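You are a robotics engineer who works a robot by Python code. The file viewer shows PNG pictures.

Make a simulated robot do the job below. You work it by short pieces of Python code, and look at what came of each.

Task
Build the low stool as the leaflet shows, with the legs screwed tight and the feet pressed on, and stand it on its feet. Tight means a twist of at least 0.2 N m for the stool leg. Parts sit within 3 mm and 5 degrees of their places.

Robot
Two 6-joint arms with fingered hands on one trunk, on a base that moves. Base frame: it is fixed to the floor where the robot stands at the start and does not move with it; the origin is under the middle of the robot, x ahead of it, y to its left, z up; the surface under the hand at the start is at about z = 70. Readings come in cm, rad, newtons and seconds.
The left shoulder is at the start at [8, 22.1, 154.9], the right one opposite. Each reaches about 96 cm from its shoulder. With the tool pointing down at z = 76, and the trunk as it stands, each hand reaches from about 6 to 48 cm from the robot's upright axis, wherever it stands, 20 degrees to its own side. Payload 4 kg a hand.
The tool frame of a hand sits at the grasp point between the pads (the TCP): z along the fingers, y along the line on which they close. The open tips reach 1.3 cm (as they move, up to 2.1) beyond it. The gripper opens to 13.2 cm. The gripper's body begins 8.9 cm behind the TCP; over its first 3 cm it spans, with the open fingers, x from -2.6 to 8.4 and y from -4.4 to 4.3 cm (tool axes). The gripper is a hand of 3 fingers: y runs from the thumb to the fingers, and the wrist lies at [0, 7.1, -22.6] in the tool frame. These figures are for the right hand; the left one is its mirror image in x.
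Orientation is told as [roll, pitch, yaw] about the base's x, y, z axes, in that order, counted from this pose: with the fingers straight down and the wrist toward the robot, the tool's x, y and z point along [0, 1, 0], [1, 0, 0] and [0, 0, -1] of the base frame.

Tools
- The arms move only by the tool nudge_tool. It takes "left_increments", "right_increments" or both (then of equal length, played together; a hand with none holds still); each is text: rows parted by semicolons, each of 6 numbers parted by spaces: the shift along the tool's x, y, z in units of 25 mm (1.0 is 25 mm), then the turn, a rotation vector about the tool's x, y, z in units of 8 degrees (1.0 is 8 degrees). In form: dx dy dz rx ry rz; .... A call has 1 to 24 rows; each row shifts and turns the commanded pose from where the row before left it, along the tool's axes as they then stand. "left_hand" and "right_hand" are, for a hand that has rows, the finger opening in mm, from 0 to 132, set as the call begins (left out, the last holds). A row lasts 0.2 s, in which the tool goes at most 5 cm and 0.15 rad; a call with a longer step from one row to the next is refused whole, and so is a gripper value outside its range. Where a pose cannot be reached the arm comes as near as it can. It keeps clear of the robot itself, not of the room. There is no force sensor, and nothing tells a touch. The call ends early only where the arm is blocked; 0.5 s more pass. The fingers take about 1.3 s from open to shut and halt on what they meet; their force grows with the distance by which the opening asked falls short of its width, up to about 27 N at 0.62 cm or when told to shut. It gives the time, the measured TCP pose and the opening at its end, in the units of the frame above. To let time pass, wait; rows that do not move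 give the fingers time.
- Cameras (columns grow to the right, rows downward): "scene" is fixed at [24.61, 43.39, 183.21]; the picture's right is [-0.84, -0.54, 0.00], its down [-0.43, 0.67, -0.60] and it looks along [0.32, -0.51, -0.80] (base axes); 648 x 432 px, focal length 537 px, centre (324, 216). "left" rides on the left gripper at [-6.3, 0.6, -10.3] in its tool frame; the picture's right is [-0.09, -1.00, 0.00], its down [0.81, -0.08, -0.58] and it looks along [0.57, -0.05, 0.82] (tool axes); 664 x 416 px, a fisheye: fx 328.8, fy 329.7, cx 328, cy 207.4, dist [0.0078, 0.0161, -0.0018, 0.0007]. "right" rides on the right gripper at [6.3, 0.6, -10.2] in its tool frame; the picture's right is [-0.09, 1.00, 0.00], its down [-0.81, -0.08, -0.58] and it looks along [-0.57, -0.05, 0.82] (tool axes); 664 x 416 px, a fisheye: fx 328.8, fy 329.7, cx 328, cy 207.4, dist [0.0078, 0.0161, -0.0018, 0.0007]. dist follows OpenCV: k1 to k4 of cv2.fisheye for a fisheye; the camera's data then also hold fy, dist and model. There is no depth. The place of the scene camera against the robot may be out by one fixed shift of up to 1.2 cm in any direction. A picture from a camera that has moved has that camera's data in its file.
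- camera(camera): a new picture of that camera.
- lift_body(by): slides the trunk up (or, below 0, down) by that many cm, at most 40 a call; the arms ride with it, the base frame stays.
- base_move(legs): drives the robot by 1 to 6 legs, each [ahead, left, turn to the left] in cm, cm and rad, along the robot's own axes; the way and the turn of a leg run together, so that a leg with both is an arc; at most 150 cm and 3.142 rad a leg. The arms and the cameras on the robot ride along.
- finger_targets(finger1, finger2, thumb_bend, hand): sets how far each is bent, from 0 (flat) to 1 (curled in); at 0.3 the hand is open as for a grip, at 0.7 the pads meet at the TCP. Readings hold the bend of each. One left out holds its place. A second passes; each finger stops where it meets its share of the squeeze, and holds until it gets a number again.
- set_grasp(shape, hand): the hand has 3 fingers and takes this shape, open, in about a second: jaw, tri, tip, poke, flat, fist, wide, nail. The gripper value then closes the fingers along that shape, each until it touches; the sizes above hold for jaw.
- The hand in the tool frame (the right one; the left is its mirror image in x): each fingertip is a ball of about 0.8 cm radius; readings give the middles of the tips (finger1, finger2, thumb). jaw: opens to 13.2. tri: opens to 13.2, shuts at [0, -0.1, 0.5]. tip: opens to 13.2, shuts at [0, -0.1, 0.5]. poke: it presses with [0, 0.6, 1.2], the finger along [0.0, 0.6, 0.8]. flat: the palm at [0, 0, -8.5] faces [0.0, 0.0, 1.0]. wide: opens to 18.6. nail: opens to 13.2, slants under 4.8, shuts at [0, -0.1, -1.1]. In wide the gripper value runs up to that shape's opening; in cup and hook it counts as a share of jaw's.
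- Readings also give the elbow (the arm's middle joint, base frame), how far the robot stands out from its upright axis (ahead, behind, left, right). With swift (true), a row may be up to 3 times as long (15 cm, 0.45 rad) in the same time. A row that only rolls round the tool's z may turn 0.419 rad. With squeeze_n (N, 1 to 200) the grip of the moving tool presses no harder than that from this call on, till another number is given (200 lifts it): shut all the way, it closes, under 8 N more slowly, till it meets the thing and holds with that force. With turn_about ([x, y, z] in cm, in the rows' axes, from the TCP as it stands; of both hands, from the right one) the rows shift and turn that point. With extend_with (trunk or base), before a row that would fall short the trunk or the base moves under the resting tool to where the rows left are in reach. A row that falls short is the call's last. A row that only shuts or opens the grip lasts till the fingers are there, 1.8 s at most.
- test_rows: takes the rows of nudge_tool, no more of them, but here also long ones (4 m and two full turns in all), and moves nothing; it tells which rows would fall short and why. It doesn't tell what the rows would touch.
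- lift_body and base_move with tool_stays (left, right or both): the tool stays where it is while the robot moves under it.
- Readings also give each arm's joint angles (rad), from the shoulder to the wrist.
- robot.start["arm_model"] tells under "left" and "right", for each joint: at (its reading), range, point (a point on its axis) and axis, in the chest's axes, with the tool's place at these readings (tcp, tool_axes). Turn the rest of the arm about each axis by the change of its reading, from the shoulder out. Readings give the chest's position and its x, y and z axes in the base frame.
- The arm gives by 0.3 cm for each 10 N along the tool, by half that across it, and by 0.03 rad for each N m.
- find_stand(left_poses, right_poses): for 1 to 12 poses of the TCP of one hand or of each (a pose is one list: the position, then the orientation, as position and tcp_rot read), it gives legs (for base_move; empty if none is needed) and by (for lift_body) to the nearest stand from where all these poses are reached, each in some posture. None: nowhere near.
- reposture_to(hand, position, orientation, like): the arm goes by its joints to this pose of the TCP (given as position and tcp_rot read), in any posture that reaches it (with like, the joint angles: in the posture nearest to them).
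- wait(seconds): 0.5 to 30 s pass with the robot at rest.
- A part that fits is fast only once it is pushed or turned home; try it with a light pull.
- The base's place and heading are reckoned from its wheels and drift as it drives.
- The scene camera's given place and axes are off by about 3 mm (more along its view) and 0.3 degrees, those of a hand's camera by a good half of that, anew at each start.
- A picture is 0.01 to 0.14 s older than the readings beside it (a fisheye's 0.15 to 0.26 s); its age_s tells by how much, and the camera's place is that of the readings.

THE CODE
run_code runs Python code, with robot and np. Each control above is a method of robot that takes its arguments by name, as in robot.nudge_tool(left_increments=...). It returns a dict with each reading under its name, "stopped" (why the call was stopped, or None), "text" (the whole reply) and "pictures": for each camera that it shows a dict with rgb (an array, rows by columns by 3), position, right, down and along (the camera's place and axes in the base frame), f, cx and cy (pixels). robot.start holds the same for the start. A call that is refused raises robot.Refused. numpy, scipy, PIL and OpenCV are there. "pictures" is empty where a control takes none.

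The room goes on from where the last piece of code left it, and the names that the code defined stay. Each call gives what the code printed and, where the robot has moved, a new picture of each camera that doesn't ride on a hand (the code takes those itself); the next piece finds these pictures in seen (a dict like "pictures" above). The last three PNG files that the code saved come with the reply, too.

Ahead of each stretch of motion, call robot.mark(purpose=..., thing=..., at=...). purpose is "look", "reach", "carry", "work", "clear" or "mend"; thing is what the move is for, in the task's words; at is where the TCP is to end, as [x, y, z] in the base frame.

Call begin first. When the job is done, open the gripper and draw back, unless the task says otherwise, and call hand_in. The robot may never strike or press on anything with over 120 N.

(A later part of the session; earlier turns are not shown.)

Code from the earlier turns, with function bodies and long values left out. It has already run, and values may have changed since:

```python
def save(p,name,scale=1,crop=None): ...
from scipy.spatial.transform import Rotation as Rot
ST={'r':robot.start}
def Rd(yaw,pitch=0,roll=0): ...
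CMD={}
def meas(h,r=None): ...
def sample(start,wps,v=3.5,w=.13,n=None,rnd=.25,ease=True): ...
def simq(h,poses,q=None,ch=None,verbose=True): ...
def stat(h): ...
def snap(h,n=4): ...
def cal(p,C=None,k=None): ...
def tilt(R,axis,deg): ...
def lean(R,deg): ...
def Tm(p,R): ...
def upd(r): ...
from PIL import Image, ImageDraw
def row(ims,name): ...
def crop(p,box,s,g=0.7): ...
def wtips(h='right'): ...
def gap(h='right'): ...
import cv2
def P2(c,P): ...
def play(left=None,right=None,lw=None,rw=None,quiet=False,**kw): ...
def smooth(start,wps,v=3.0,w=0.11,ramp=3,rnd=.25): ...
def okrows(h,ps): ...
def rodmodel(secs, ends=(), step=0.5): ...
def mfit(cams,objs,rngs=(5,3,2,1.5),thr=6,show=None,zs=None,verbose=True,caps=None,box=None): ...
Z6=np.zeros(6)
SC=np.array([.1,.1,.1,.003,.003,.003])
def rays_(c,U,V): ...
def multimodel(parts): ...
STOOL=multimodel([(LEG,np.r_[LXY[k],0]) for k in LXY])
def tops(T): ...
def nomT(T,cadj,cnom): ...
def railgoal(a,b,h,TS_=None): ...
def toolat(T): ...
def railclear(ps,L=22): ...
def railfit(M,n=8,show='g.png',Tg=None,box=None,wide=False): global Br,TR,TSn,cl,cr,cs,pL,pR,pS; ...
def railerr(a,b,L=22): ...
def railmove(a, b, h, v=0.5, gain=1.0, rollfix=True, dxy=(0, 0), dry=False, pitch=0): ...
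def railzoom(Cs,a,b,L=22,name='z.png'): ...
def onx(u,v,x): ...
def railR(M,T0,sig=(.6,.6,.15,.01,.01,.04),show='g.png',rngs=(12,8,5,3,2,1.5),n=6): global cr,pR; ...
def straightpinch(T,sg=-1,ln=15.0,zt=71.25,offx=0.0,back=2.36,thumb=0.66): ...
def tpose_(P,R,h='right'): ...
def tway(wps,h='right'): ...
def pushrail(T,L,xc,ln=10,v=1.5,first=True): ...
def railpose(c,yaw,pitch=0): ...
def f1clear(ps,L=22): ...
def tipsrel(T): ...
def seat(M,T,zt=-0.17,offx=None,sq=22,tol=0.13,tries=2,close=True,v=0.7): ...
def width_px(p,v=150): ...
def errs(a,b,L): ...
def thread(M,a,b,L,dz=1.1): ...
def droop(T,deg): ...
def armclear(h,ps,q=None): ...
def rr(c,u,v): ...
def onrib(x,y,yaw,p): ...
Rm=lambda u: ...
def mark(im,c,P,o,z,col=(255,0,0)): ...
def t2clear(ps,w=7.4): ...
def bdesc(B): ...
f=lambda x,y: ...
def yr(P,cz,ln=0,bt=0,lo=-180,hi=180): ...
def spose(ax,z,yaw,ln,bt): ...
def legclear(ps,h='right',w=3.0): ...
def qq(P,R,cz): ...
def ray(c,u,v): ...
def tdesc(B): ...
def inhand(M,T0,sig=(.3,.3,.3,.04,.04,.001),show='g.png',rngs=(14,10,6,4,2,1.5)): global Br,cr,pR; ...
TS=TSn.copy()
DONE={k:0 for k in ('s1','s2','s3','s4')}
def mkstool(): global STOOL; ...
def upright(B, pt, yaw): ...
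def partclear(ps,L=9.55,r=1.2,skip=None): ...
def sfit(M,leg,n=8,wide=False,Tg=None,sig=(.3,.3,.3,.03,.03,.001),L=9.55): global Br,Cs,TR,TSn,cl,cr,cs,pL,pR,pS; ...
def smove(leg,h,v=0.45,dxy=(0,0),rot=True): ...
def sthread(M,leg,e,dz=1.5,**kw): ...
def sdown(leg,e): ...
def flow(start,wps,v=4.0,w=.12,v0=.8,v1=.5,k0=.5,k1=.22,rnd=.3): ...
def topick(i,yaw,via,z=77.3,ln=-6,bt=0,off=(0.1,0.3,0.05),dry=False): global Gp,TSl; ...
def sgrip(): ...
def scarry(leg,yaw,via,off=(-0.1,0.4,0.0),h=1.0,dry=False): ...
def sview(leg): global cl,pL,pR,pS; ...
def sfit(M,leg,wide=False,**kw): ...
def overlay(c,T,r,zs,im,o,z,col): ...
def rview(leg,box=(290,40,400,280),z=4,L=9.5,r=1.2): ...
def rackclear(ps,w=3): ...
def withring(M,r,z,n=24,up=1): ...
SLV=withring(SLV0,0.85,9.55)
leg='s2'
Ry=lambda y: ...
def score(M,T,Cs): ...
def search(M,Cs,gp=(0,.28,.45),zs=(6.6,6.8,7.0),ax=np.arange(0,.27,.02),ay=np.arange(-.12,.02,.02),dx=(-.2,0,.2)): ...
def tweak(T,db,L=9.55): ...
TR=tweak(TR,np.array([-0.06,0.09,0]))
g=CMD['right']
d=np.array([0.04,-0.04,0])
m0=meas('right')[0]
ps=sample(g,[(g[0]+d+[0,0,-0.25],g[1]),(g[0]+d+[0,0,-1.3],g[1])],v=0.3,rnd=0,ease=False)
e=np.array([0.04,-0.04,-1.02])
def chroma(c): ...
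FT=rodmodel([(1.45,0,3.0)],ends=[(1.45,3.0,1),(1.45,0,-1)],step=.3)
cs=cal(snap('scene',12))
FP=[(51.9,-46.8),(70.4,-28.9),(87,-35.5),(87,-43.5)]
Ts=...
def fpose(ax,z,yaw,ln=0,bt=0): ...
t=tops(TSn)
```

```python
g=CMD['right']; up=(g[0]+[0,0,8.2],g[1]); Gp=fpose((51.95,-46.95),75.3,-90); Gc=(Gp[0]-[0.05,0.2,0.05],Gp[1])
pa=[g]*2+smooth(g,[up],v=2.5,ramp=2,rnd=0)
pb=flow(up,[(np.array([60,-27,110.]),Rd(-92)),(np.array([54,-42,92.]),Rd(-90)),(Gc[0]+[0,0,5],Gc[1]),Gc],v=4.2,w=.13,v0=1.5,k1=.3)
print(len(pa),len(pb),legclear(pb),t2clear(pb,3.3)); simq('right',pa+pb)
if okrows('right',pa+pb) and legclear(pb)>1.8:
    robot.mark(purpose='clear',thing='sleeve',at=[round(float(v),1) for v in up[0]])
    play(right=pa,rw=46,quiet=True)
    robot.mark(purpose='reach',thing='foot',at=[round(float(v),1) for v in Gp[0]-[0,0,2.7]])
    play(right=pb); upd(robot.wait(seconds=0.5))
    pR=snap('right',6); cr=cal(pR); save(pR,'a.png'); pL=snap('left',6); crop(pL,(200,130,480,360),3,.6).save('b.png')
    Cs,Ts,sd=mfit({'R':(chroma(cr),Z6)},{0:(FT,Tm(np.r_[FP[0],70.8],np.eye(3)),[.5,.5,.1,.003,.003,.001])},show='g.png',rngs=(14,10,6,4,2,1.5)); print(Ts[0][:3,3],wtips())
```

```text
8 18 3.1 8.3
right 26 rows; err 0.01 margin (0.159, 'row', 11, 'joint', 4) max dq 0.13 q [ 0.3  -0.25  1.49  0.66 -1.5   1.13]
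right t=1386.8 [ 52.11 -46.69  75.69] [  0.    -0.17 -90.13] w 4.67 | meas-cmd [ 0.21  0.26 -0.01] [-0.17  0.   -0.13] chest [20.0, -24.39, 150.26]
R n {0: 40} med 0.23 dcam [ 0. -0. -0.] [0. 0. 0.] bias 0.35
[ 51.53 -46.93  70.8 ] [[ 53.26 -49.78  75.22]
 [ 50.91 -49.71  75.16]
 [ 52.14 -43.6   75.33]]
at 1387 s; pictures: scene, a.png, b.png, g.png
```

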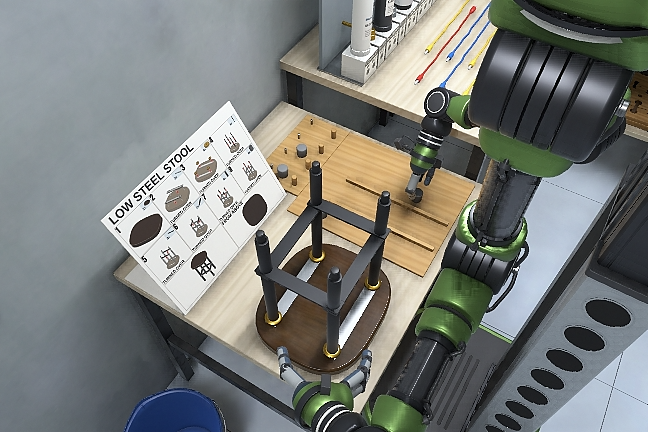

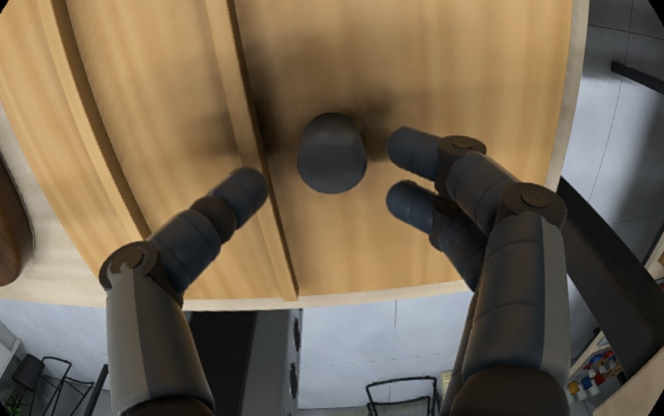

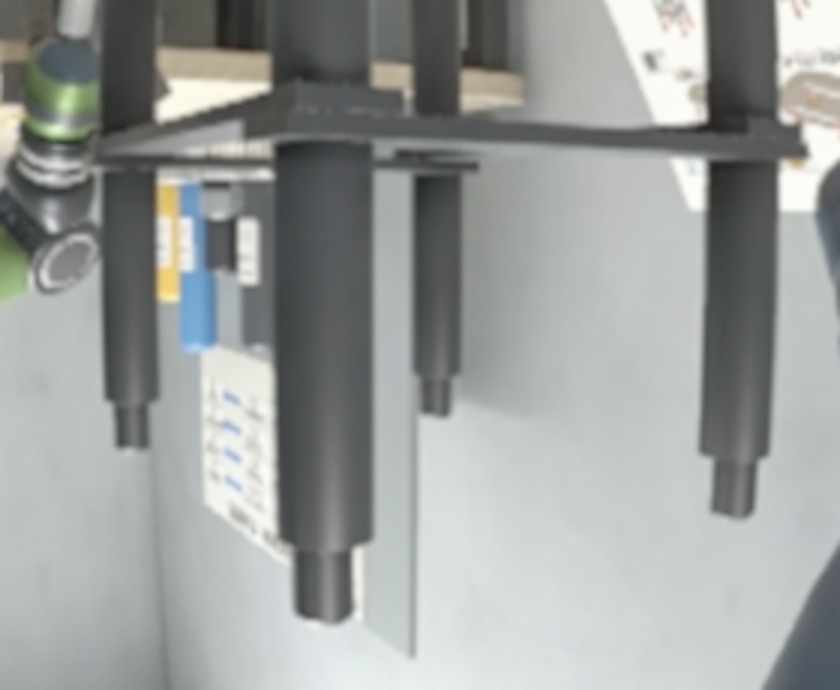

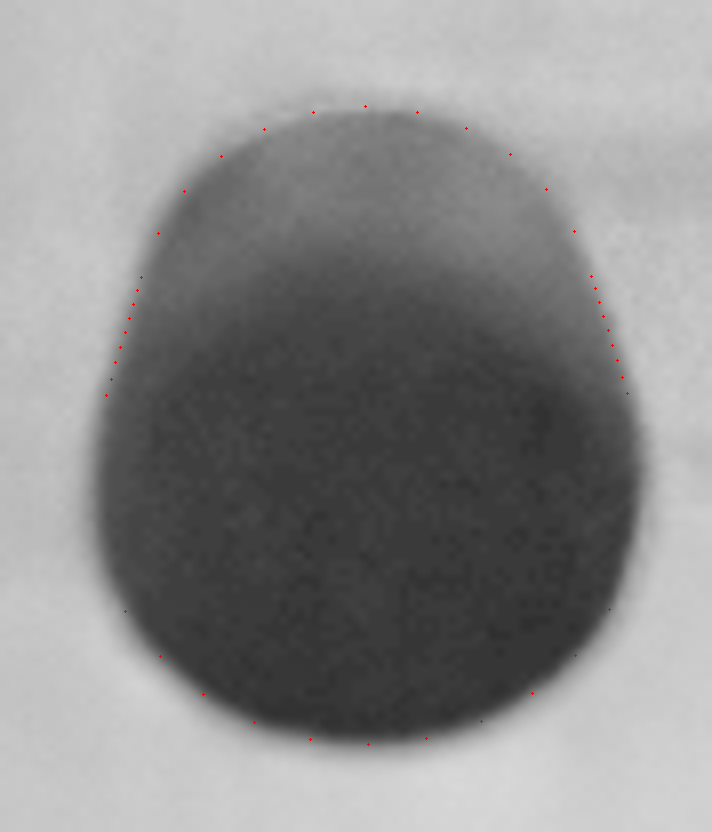

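```python
g=CMD['right']; off=meas('right')[0]-g[0]; Gp=fpose((51.62,-46.93),72.75,-90); Gc=(Gp[0]-off,Gp[1])
ps=smooth(g,[(Gc[0]+[0,0,1.8],Gc[1]),Gc],v=0.8,ramp=1,rnd=.3); play(right=ps+[ps[-1]],rw=41); upd(robot.wait(seconds=0.5))
pR=snap('right',6); cr=cal(pR); save(pR,'a.png'); TF=Ts[0]
Cs,Ts,sd=mfit({'R':(chroma(cr),Z6)},{0:(FT,TF,[.5,.5,.1,.003,.003,.001])},show='g.png',rngs=(10,6,4,2,1.5)); print(Ts[0][:3,3],wtips(),(np.linalg.inv(Tm(*meas('right')))@Ts[0]@[0,0,1.95,1]))
```

```text
right t=1388.9 [ 51.59 -46.66  73.21] [  0.11  -0.17 -90.13] w 3.95 | meas-cmd [0.19 0.36 0.03] [-0.17 -0.11 -0.13] chest [19.99, -24.4, 150.26]
R n {0: 40} med 0.26 dcam [ 0. -0. -0.] [0. 0. 0.] bias 0.56
[ 51.59 -46.87  70.79] [[ 52.79 -49.47  72.57]
 [ 50.36 -49.56  72.53]
 [ 51.63 -43.74  72.77]] [0.27 0.2  0.5  1.  ]
at 1389 s; pictures: scene, a.png, g.png
```

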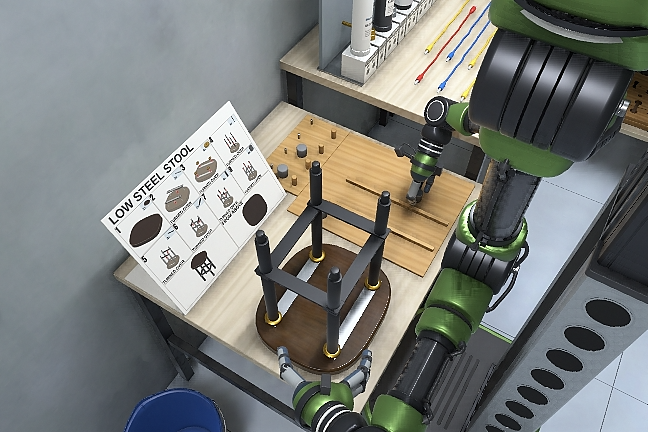

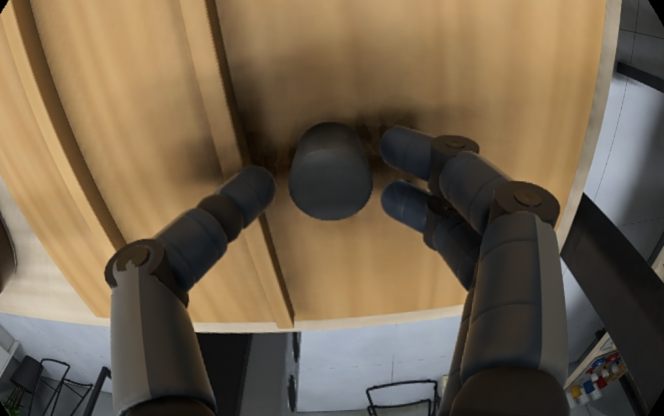

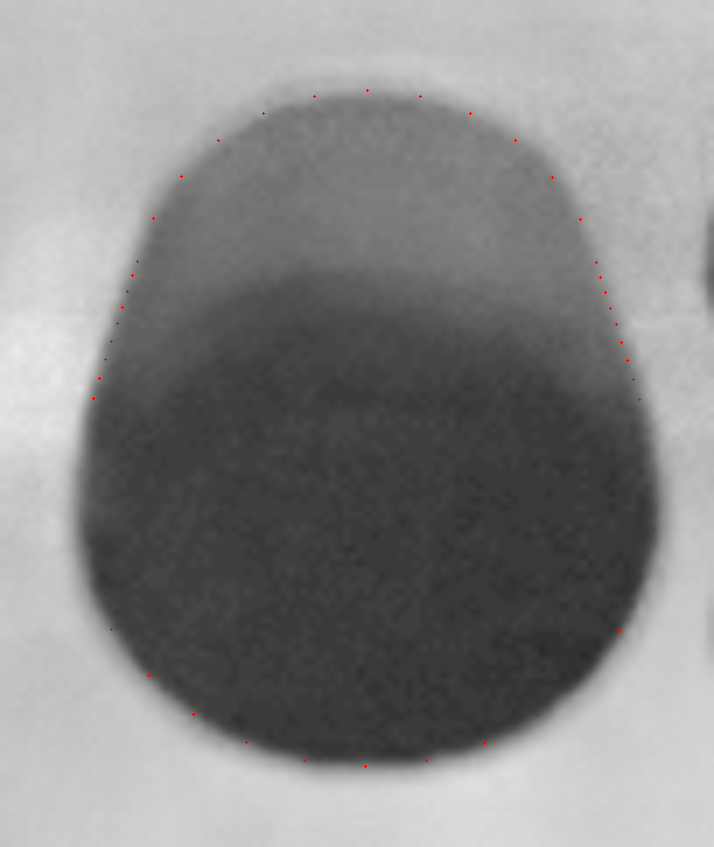

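```python
g=CMD['right']; play(right=[g]*5,rw=0,squeeze_n=26); upd(robot.wait(seconds=0.5)); print(ST['r']['right_fingertips'],gap())
pR=snap('right',6); crop(pR,(230,90,440,260),4,.55).save('a.png')
Tt=Tm(*meas('right')); Br=np.linalg.inv(Tt)@Tm((Tt@[0,.2,0,1])[:3]*[1,1,0]+[0,0,70.8],np.eye(3)); print(Br[:3,3])
def fcarry(leg,yaw,via,off=(0.05,0.3,0.05),h=0.9,lift0=3.5,dry=False):
    tt=tops(TSn)[leg]; G=upright(Br,tt+[0,0,h]-off,yaw); g=CMD['right']; Ry=lambda y: upright(Br,tt,y)[1]
    ps=flow(g,[(g[0]+[0,0,lift0],g[1])]+[(np.array(p,float),Ry(y)) for p,y in via]+[(G[0]+[0.3,-2.0,1.6],G[1]),G],v=3.8,w=.12,v0=.7,k0=.4,v1=.6,k1=.3,rnd=.35)
    pc=partclear(ps,L=3,r=1.45,skip=leg); print(len(ps),pc,partclear(ps,L=3,r=1.45),legclear(ps,w=2),armclear('right',ps)[0]); simq('right',ps)
    if okrows('right',ps) and partclear(ps,L=3,r=1.45)>0.7 and pc>1.8 and not dry:
        robot.mark(purpose='carry',thing='foot',at=[round(float(v),1) for v in G[0]])
        play(right=ps); upd(robot.wait(seconds=0.5)); print(gap()); return True
if 3.2<gap()<4.0:
    leg='s1'
    if fcarry(leg,-92,[((53,-41,88),-91),((51,-26,108),-92)]):
        pL=snap('left',8); pS=snap('scene',8); pR=snap('right',8); cl=cal(pL); cs=cal(pS); cr=cal(pR)
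        u=P2(cl,tops(TSn)[leg][None])[0].astype(int); v=P2(cs,tops(TSn)[leg][None])[0].astype(int)
        row([crop(pL,(u[0]-30,u[1]-35,u[0]+30,u[1]+50),9,.6),crop(pS,(v[0]-20,v[1]-30,v[0]+20,v[1]+25),14,.6),crop(pR,(260,40,400,240),4,.55)],'z.png')
```

```text
right t=1391.7 [ 51.58 -46.64  73.16] [  0.    -0.17 -90.13] w 2.0 | meas-cmd [ 0.18  0.38 -0.02] [-0.17  0.   -0.13] chest [20.0, -24.39, 150.26]
[[1.12, 1.81, 0.55], [-1.22, 1.4, 0.55], [-0.03, -1.82, 0.29]] 3.4348544365081906
[0.   0.19 2.36]
20 12.4 0.9 3.3 {'s1': 24.7, 's2': 30.6, 's3': 36.7, 's4': 39.9}
right 20 rows; err 0.01 margin (0.168, 'row', 14, 'joint', 2) max dq 0.13 q [-0.83 -0.04  2.32  0.43 -1.71  2.63]
right t=1396.9 [ 48.56 -16.07 109.79] [  0.06  -0.29 -91.96] w 2.0 | meas-cmd [0.11 0.51 0.07] [-0.12 -0.05  0.04] chest [19.92, -24.46, 150.23]
3.3628745144593193
at 1397 s; pictures: scene, a.png, z.png
```

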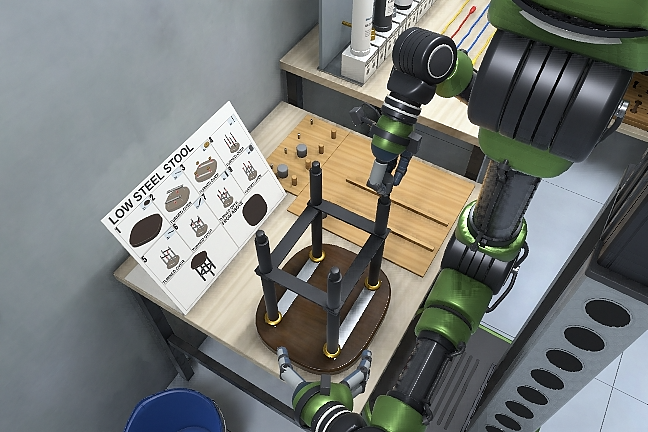

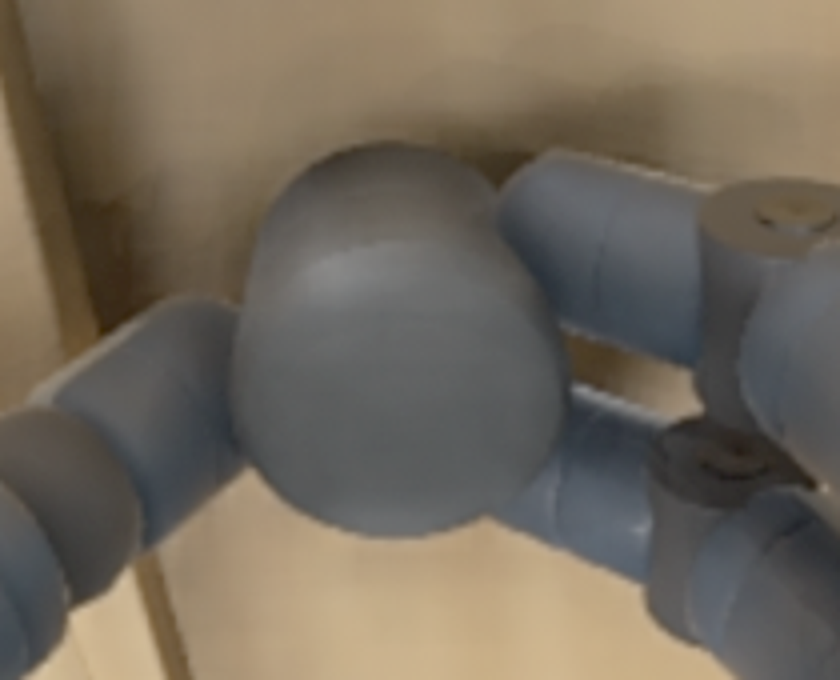

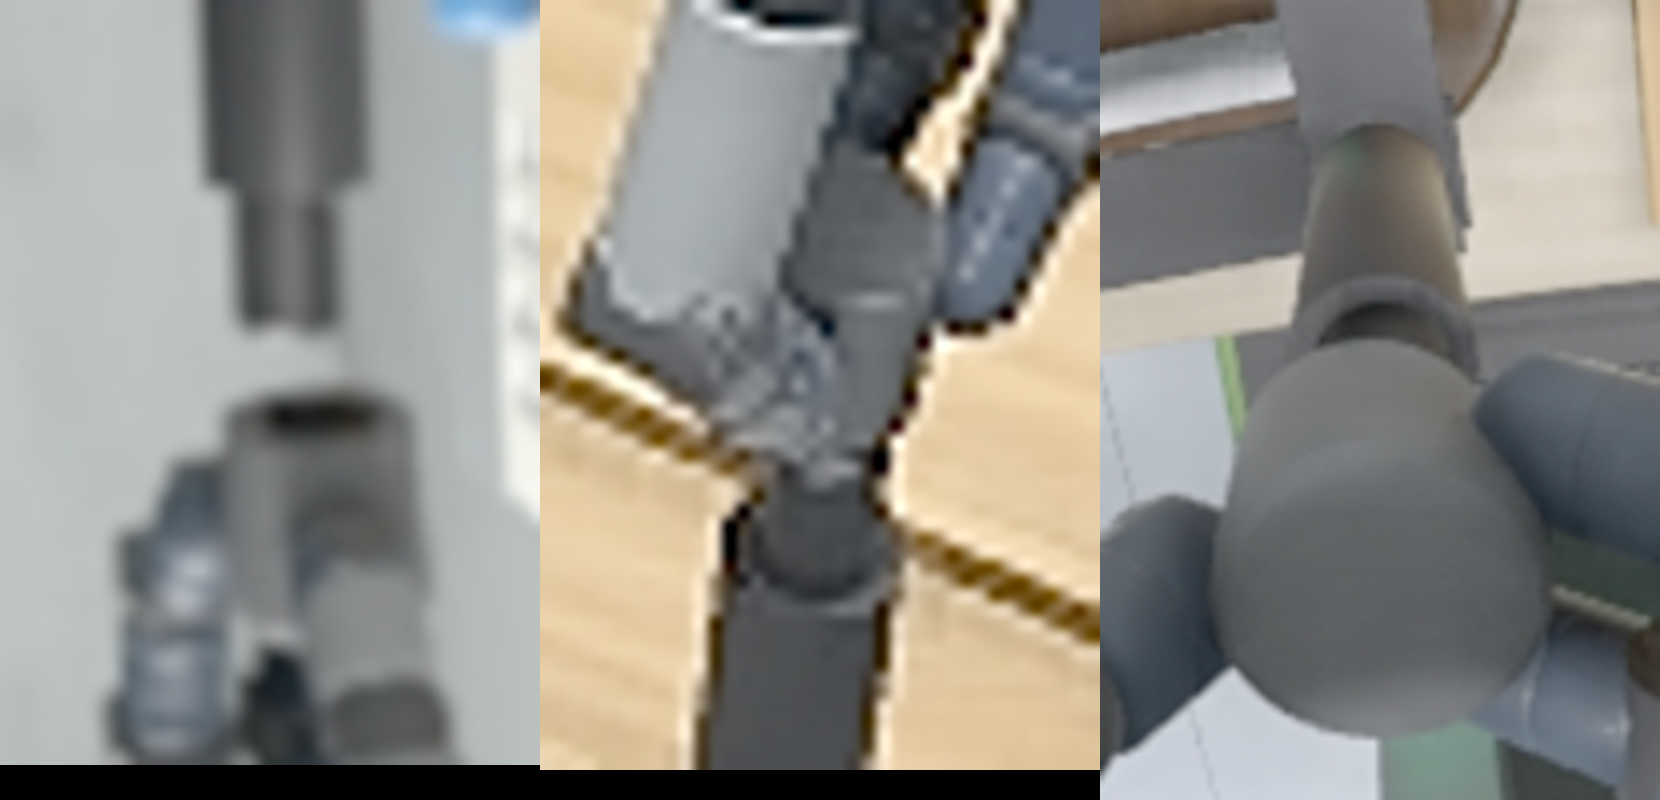

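```python
def azimg(c,ctr,z0,z1,hw=2.4,ppc=80):
    cp=np.array(c['position']); d=(ctr-cp)*[1,1,0]; d/=np.linalg.norm(d); lat=np.array([d[1],-d[0],0])
    U,Z=np.meshgrid(np.arange(-hw,hw,1/ppc),np.arange(z1,z0,-1/ppc)); X=ctr+U[...,None]*lat+Z[...,None]*np.array([0,0,1.])
    uv=P2(c,X.reshape(-1,3)).reshape(U.shape+(2,)).astype(np.float32)
    return cv2.remap(np.asarray(c['rgb'],np.float32),uv[...,0],uv[...,1],cv2.INTER_CUBIC).clip(0,255),lat
def azshow(leg,zr={'L':(-4,5),'R':(-6,6.5),'S':(-5,5)},name='z.png',cams=None):
    t_=tops(TSn)[leg]; ims=[]; out={}
    for k,(z0,z1) in zr.items():
        im,lat=azimg((cams or Cs)[k],t_,z0,z1,ppc=70); out[k]=lat; im=(255*(im/255)**.6).astype(np.uint8).copy(); c0=int(2.4*70)
        for u,col in ((1.45,(255,0,0)),(1.2,(0,200,0)),(.775,(0,120,255))):
            if k=='R': dd=np.hypot(*(t_-(cams or Cs)[k]['position'])[:2]); u=u*dd/np.sqrt(dd*dd-u*u)
            for s in (-1,1): im[::7,int(round(c0+s*u*70))]=col
        for z in range(int(np.ceil(z0)),int(z1)+1):
            r_=min(int((z1-z)*70),im.shape[0]-1); im[r_,:12]=(255,255,0); cv2.putText(im,str(z),(14,r_+5),cv2.FONT_HERSHEY_SIMPLEX,.45,(255,255,0),1)
        ims.append(Image.fromarray(im))
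    row(ims,name); print(out)
def stfit(n=10):
    global pR,pL,pS,cr,cl,cs,Cs,TSn
    pR=snap('right',n); cr=cal(pR); pS=snap('scene',n); cs=cal(pS); pL=snap('left',n); cl=cal(pL)
    Cs,Ts,sd=mfit({'R':(cr,SC*1.0),'L':(cl,SC*1.5),'S':(cs,Z6)},{'st':(STOOL,TS,[.1,.1,.1,.001,.001,.005])},rngs=(4,2.5,1.5,1.5)); TSn=Ts['st']
stfit(); azshow(leg)
```

```text
R n {'st': 104} med 0.22 dcam [ 0.01  0.07 -0.22] [ 0.02 -0.08  0.04] bias 0.11
L n {'st': 430} med 0.24 dcam [-0.4  -0.16 -0.14] [-0.29  0.24 -0.13] bias -0.05
S n {'st': 387} med 0.26 dcam [-0.  0. -0.] [ 0. -0.  0.] bias -0.11
{'L': array([-0.96, -0.28,  0.  ]), 'R': array([0.1 , 0.99, 0.  ]), 'S': array([-0.93, -0.38,  0.  ])}
at 1397 s; pictures: z.png
```

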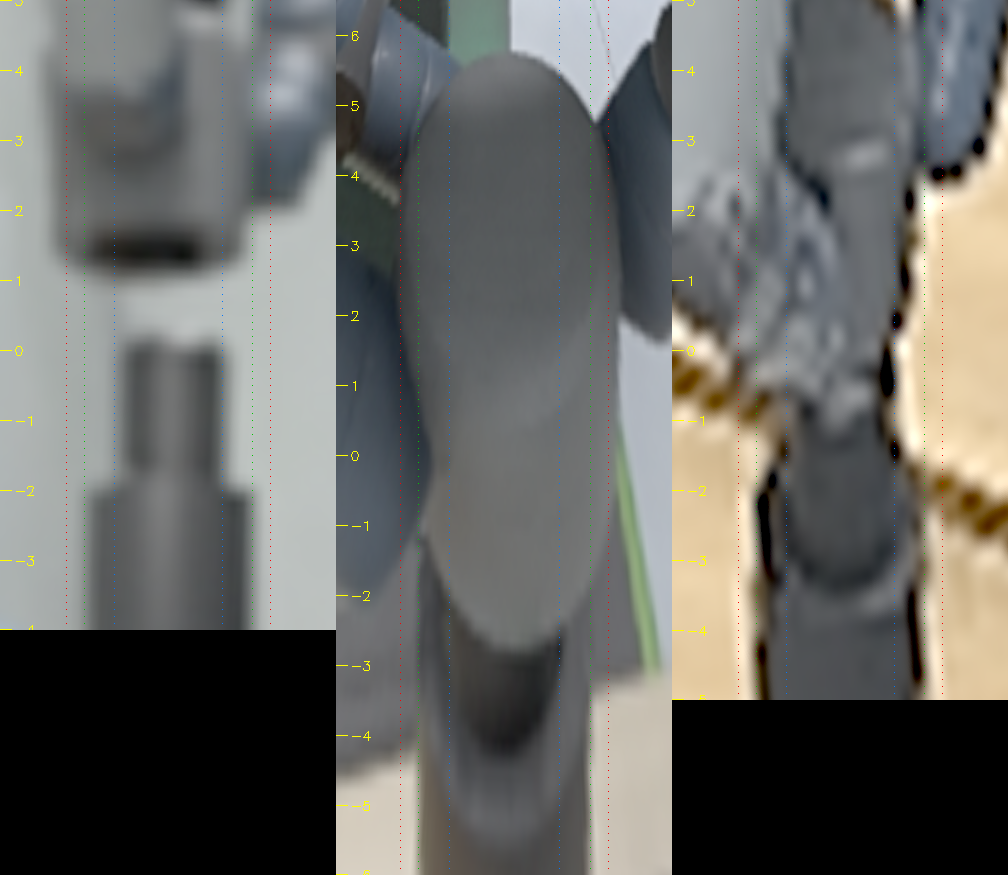

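```python
def setTR(leg,e,tl=(0,0)):
    global TR,Br
    v=np.r_[np.radians(tl),1.]; v/=np.linalg.norm(v); TR=Tm(tops(TSn)[leg]+e,Rot.from_rotvec(np.cross([0,0,1.],v)).as_matrix()); Br=np.linalg.inv(Tm(*meas('right')))@TR; print('in tool',Br[:3,3],Br[:3,2])
setTR(leg,np.array([0.32,0.19,1.28]),(0,-2.3)); smove(leg,0.3,v=.4); stfit(); azshow(leg)
```

```text
in tool [0.27 0.24 1.93] [ 0.    0.04 -1.  ]
right t=1399.1 [ 48.21 -16.29 108.77] [  0.29  -2.41 -91.9 ] w 2.01 | meas-cmd [0.08 0.4  0.05] [ 0.05 -0.21  0.11] chest [19.92, -24.46, 150.23]
R n {'st': 98} med 0.16 dcam [ 0.06  0.05 -0.17] [-0.01 -0.06  0.04] bias 0.16
L n {'st': 421} med 0.24 dcam [-0.43 -0.14 -0.16] [-0.29  0.26 -0.12] bias -0.05
S n {'st': 383} med 0.21 dcam [-0.  0. -0.] [-0. -0.  0.] bias -0.10
{'L': array([-0.96, -0.28,  0.  ]), 'R': array([0.06, 1.  , 0.  ]), 'S': array([-0.93, -0.38,  0.  ])}
at 1400 s; pictures: scene, z.png
```

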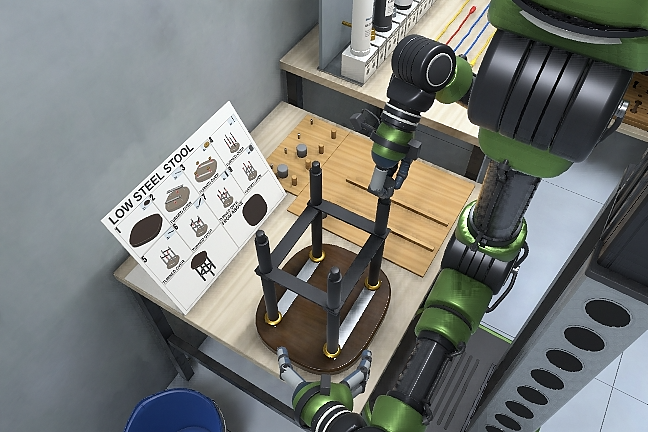

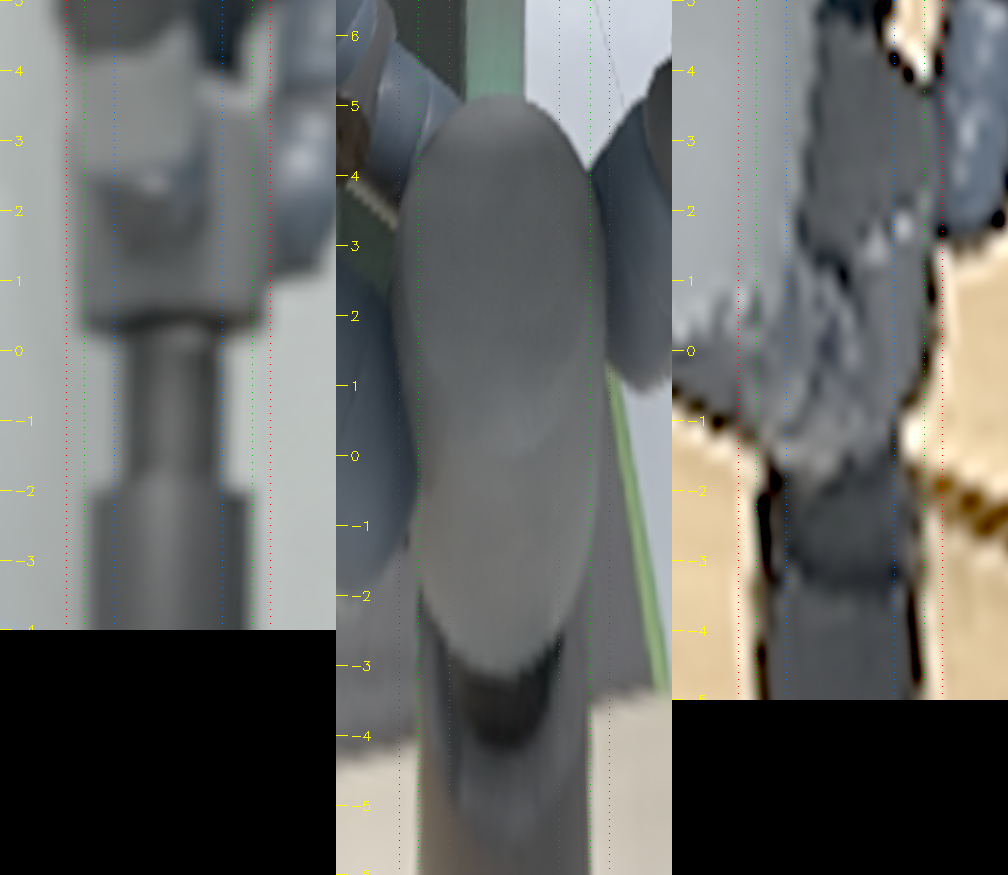

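```python
def fdown(dz,dxy=(0,0),v=0.3,show=True):
    g=CMD['right']; m0=meas('right')[0]; G=(g[0]+[dxy[0],dxy[1],-dz],g[1])
    ps=sample(g,[(g[0]+[dxy[0],dxy[1],-min(0.2,dz/2) if dz>0 else -dz/2],g[1]),G],v=v,rnd=0,ease=False); play(right=ps+[ps[-1]]); upd(robot.wait(seconds=0.5))
    print('moved',meas('right')[0]-m0,ST['r']['right_fingertips'],gap())
    if show: stfit(); azshow(leg)
robot.mark(purpose='work',thing='foot',at=[round(float(v),1) for v in meas('right')[0]-[0,0,2.45]])
fdown(1.3)
```

```text
right t=1401.0 [ 48.27 -16.38 107.69] [  0.29  -2.41 -91.9 ] w 2.0 | meas-cmd [0.14 0.31 0.27] [ 0.05 -0.21  0.11] chest [19.92, -24.47, 150.23]
moved [ 0.04 -0.12 -1.22] [[1.13, 1.74, 0.47], [-1.17, 1.31, 0.34], [0.0, -2.0, 0.45]] 3.5252872223408973
R n {'st': 108} med 0.27 dcam [-0.17  0.02 -0.3 ] [ 0.21  0.44 -0.1 ] bias 0.18
L n {'st': 421} med 0.25 dcam [-0.39 -0.13 -0.15] [-0.24  0.22 -0.12] bias -0.05
S n {'st': 384} med 0.24 dcam [ 0. -0. -0.] [0. 0. 0.] bias -0.12
{'L': array([-0.96, -0.28,  0.  ]), 'R': array([0.05, 1.  , 0.  ]), 'S': array([-0.93, -0.38,  0.  ])}
at 1402 s; pictures: scene, z.png
```

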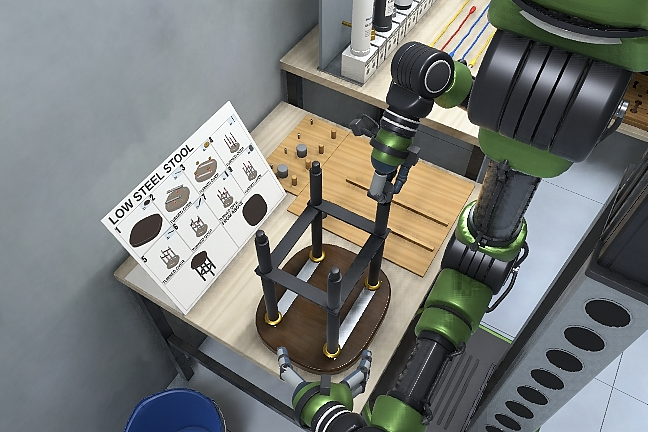

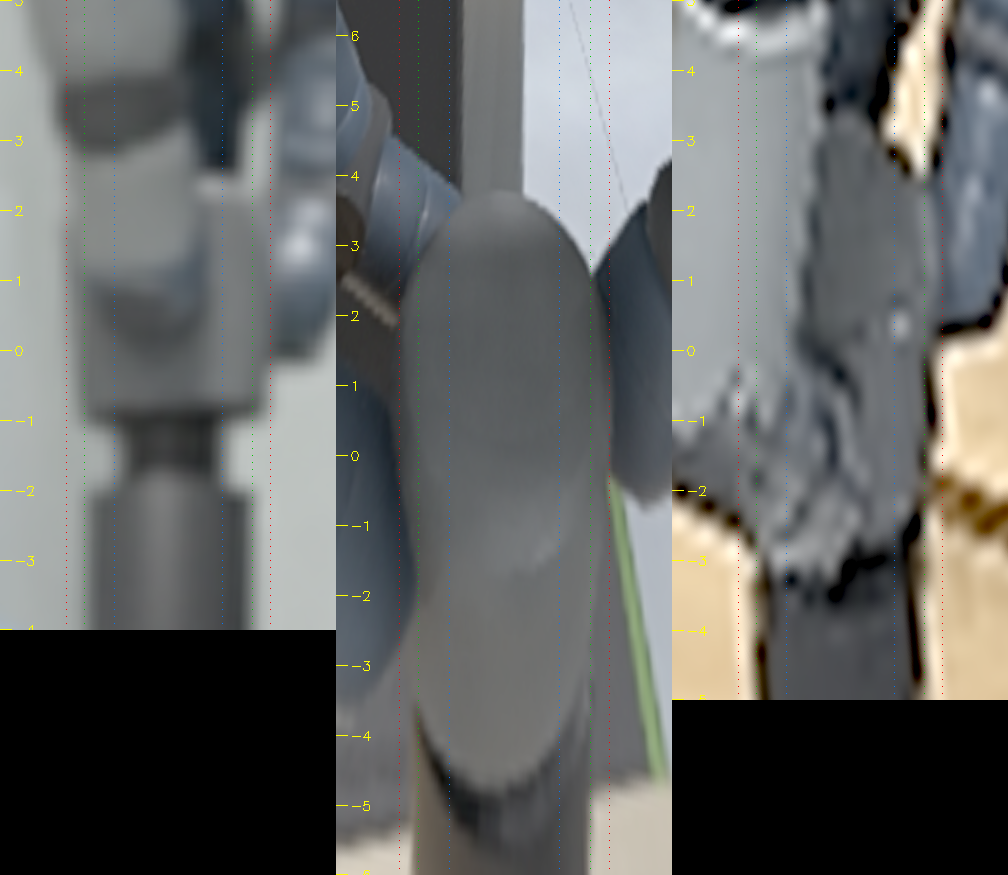

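```python
fdown(1.6); stat('right')
```

```text
right t=1403.1 [ 48.14 -16.42 106.34] [  0.52  -2.06 -92.07] w 2.06 | meas-cmd [0.01 0.27 0.52] [ 0.39 -0.45 -0.06] chest [19.87, -24.39, 150.25]
moved [-0.13 -0.05 -1.33] [[1.16, 1.73, 0.44], [-1.17, 1.31, 0.34], [-0.02, -1.94, 0.23]] 3.463697446371435
R n {'st': 92} med 0.20 dcam [-0.01  0.07 -0.09] [ 0.09 -0.11  0.05] bias 0.24
L n {'st': 413} med 0.21 dcam [-0.26  0.   -0.22] [-0.33  0.35 -0.05] bias -0.09
S n {'st': 374} med 0.23 dcam [-0.  0.  0.] [ 0. -0.  0.] bias -0.12
{'L': array([-0.96, -0.28,  0.  ]), 'R': array([0.08, 1.  , 0.  ]), 'S': array([-0.93, -0.38,  0.  ])}
right t=1403.6 [ 48.14 -16.42 106.34] [  0.52  -2.06 -92.07] w 2.07 | meas-cmd [0.01 0.27 0.52] [ 0.39 -0.45 -0.06] chest [19.88, -24.4, 150.23]
at 1404 s; pictures: scene, z.png
```

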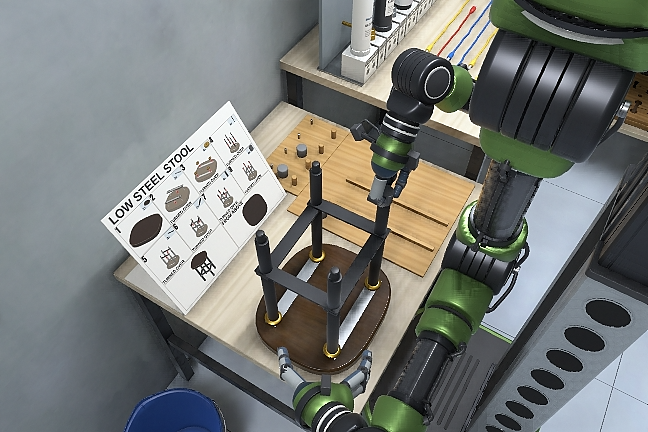

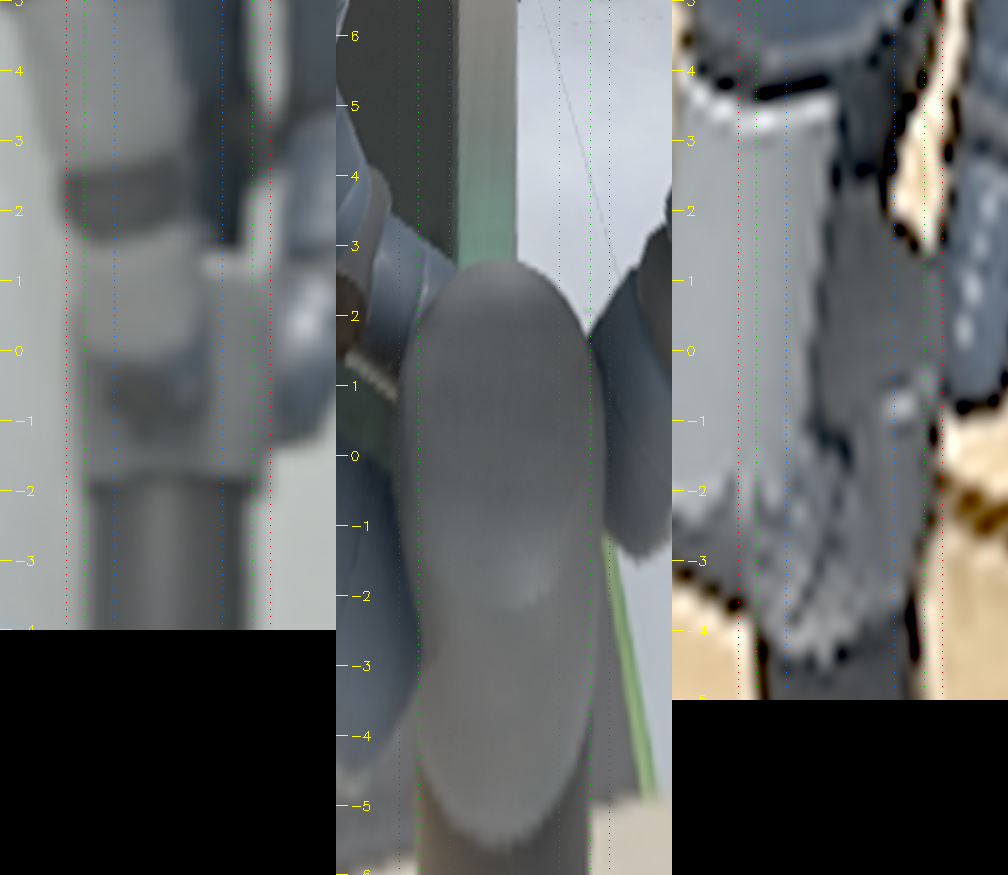

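```python
pL0=pL; fdown(0.6,show=False); stat('right'); pL=snap('left',12); cl=cal(pL)
def lcrop(p,leg,z=12):
    u=P2(cl,tops(TSn)[leg][None])[0].astype(int); return crop(p,(u[0]-22,u[1]-35,u[0]+22,u[1]+22),z,.6)
row([lcrop(pL0,leg),lcrop(pL,leg)],'z.png')
```

```text
right t=1404.4 [ 48.14 -16.28 106.39] [  0.69  -1.83 -92.07] w 2.12 | meas-cmd [0.01 0.41 1.17] [ 0.61 -0.63 -0.05] chest [19.83, -24.44, 150.25]
moved [0.   0.16 0.04] [[1.25, 1.76, 0.43], [-1.17, 1.31, 0.34], [-0.02, -1.77, 0.28]] 3.3066675067203235
right t=1404.9 [ 48.14 -16.26 106.38] [  0.74  -2.01 -92.07] w 2.13 | meas-cmd [0.01 0.43 1.16] [ 0.44 -0.68 -0.05] chest [19.83, -24.42, 150.24]
at 1405 s; pictures: scene, z.png
```

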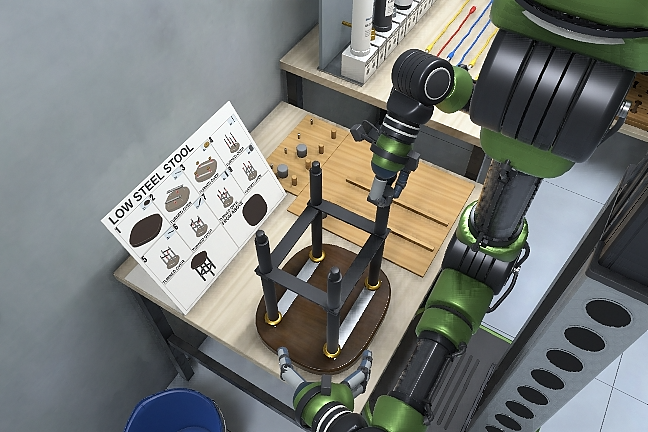

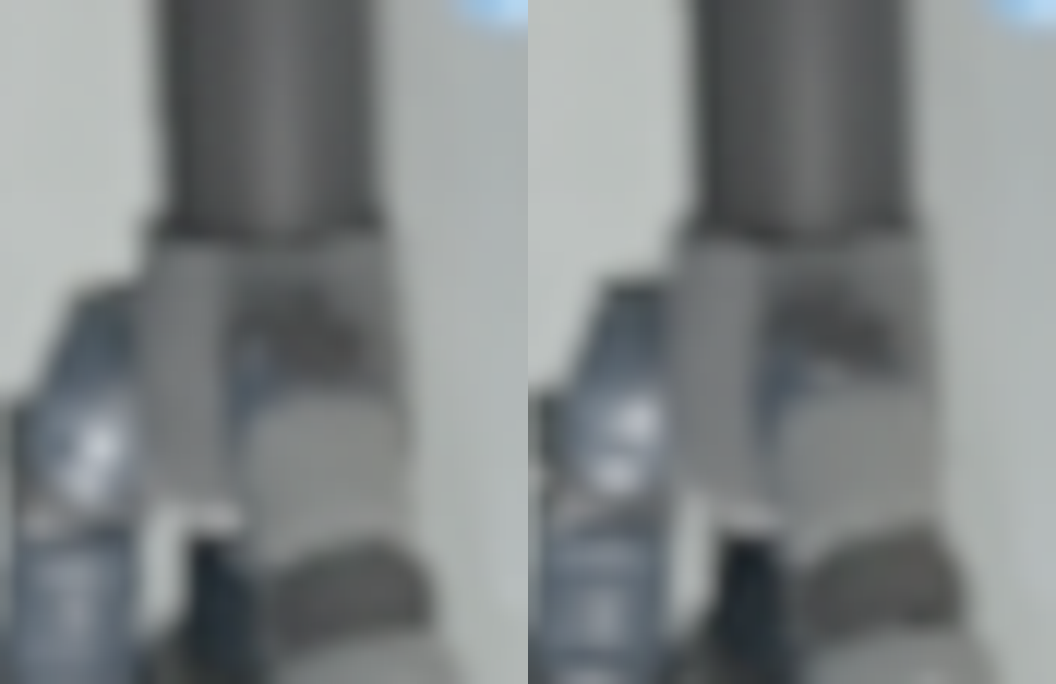

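```python
pL0=pL; fdown(-1.55,v=.5,show=False); stat('right'); pL=snap('left',12); cl=cal(pL)
row([lcrop(pL0,leg),lcrop(pL,leg)],'z.png')
```

```text
right t=1406.4 [ 48.21 -16.21 107.08] [  0.46  -2.35 -91.9 ] w 1.98 | meas-cmd [0.08 0.48 0.31] [ 0.11 -0.38  0.12] chest [19.89, -24.46, 150.17]
moved [0.07 0.06 0.69] [[1.19, 1.84, 0.51], [-1.17, 1.31, 0.34], [-0.02, -1.77, 0.28]] 3.348141275394454
right t=1406.9 [ 48.21 -16.2  107.07] [  0.29  -2.46 -91.85] w 1.98 | meas-cmd [0.08 0.49 0.3 ] [-0.   -0.21  0.17] chest [19.9, -24.44, 150.16]
at 1407 s; pictures: scene, z.png
```

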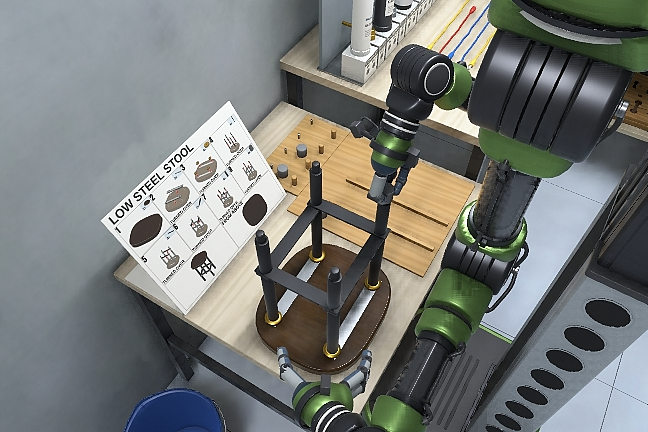

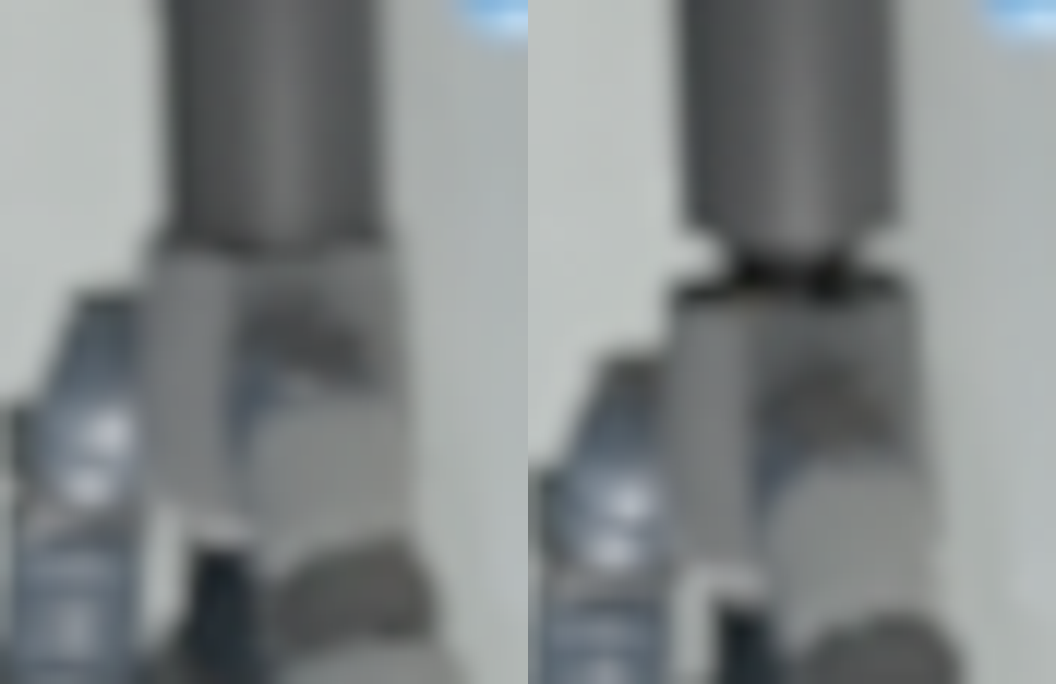

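```python
pL1=pL; fdown(2.25,v=.35,show=False); stat('right'); pL=snap('left',12); cl=cal(pL)
row([lcrop(pL0,leg),lcrop(pL,leg)],'z.png')
```

```text
right t=1408.6 [ 48.15 -16.27 105.88] [  0.8   -2.01 -91.96] w 2.17 | meas-cmd [0.02 0.42 1.36] [ 0.44 -0.74  0.07] chest [19.81, -24.58, 150.21]
moved [-0.09 -0.07 -1.2 ] [[1.19, 1.84, 0.51], [-1.13, 1.26, 0.23], [-0.01, -1.72, 0.31]] 3.270550412392385
right t=1409.1 [ 48.12 -16.27 105.87] [  0.8   -2.01 -91.96] w 2.17 | meas-cmd [-0.01  0.42  1.35] [ 0.44 -0.74  0.07] chest [19.83, -24.56, 150.2]
at 1409 s; pictures: scene, z.png
```

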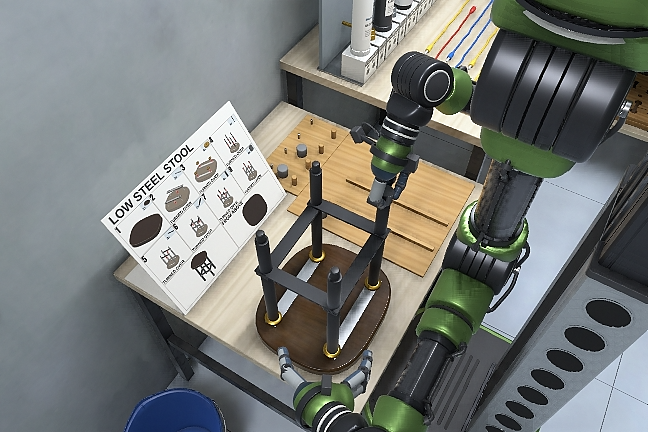

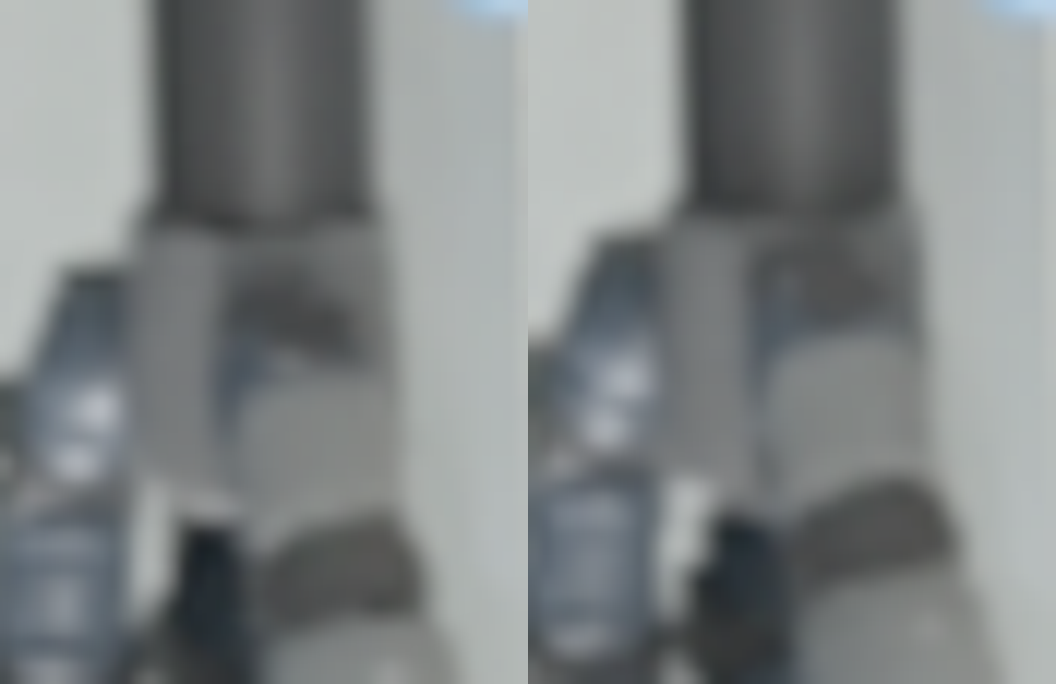

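```python
pL0=pL; fdown(-1.55,v=.5,show=False); stat('right'); pL=snap('left',12)
row([lcrop(pL0,leg),lcrop(pL,leg)],'z.png')
```

```text
right t=1410.3 [ 48.11 -16.35 106.14] [  0.17  -2.35 -91.85] w 2.09 | meas-cmd [-0.02  0.34  0.07] [ 0.12 -0.1   0.16] chest [20.05, -24.18, 150.17]
moved [-0.01 -0.09  0.28] [[1.19, 1.84, 0.51], [-1.2, 1.25, 0.37], [-0.03, -1.83, 0.27]] 3.3792787692050505
right t=1410.8 [ 48.11 -16.36 106.15] [  0.17  -2.35 -91.85] w 2.06 | meas-cmd [-0.02  0.33  0.08] [ 0.12 -0.1   0.16] chest [20.06, -24.2, 150.2]
at 1411 s; pictures: scene, z.png
```

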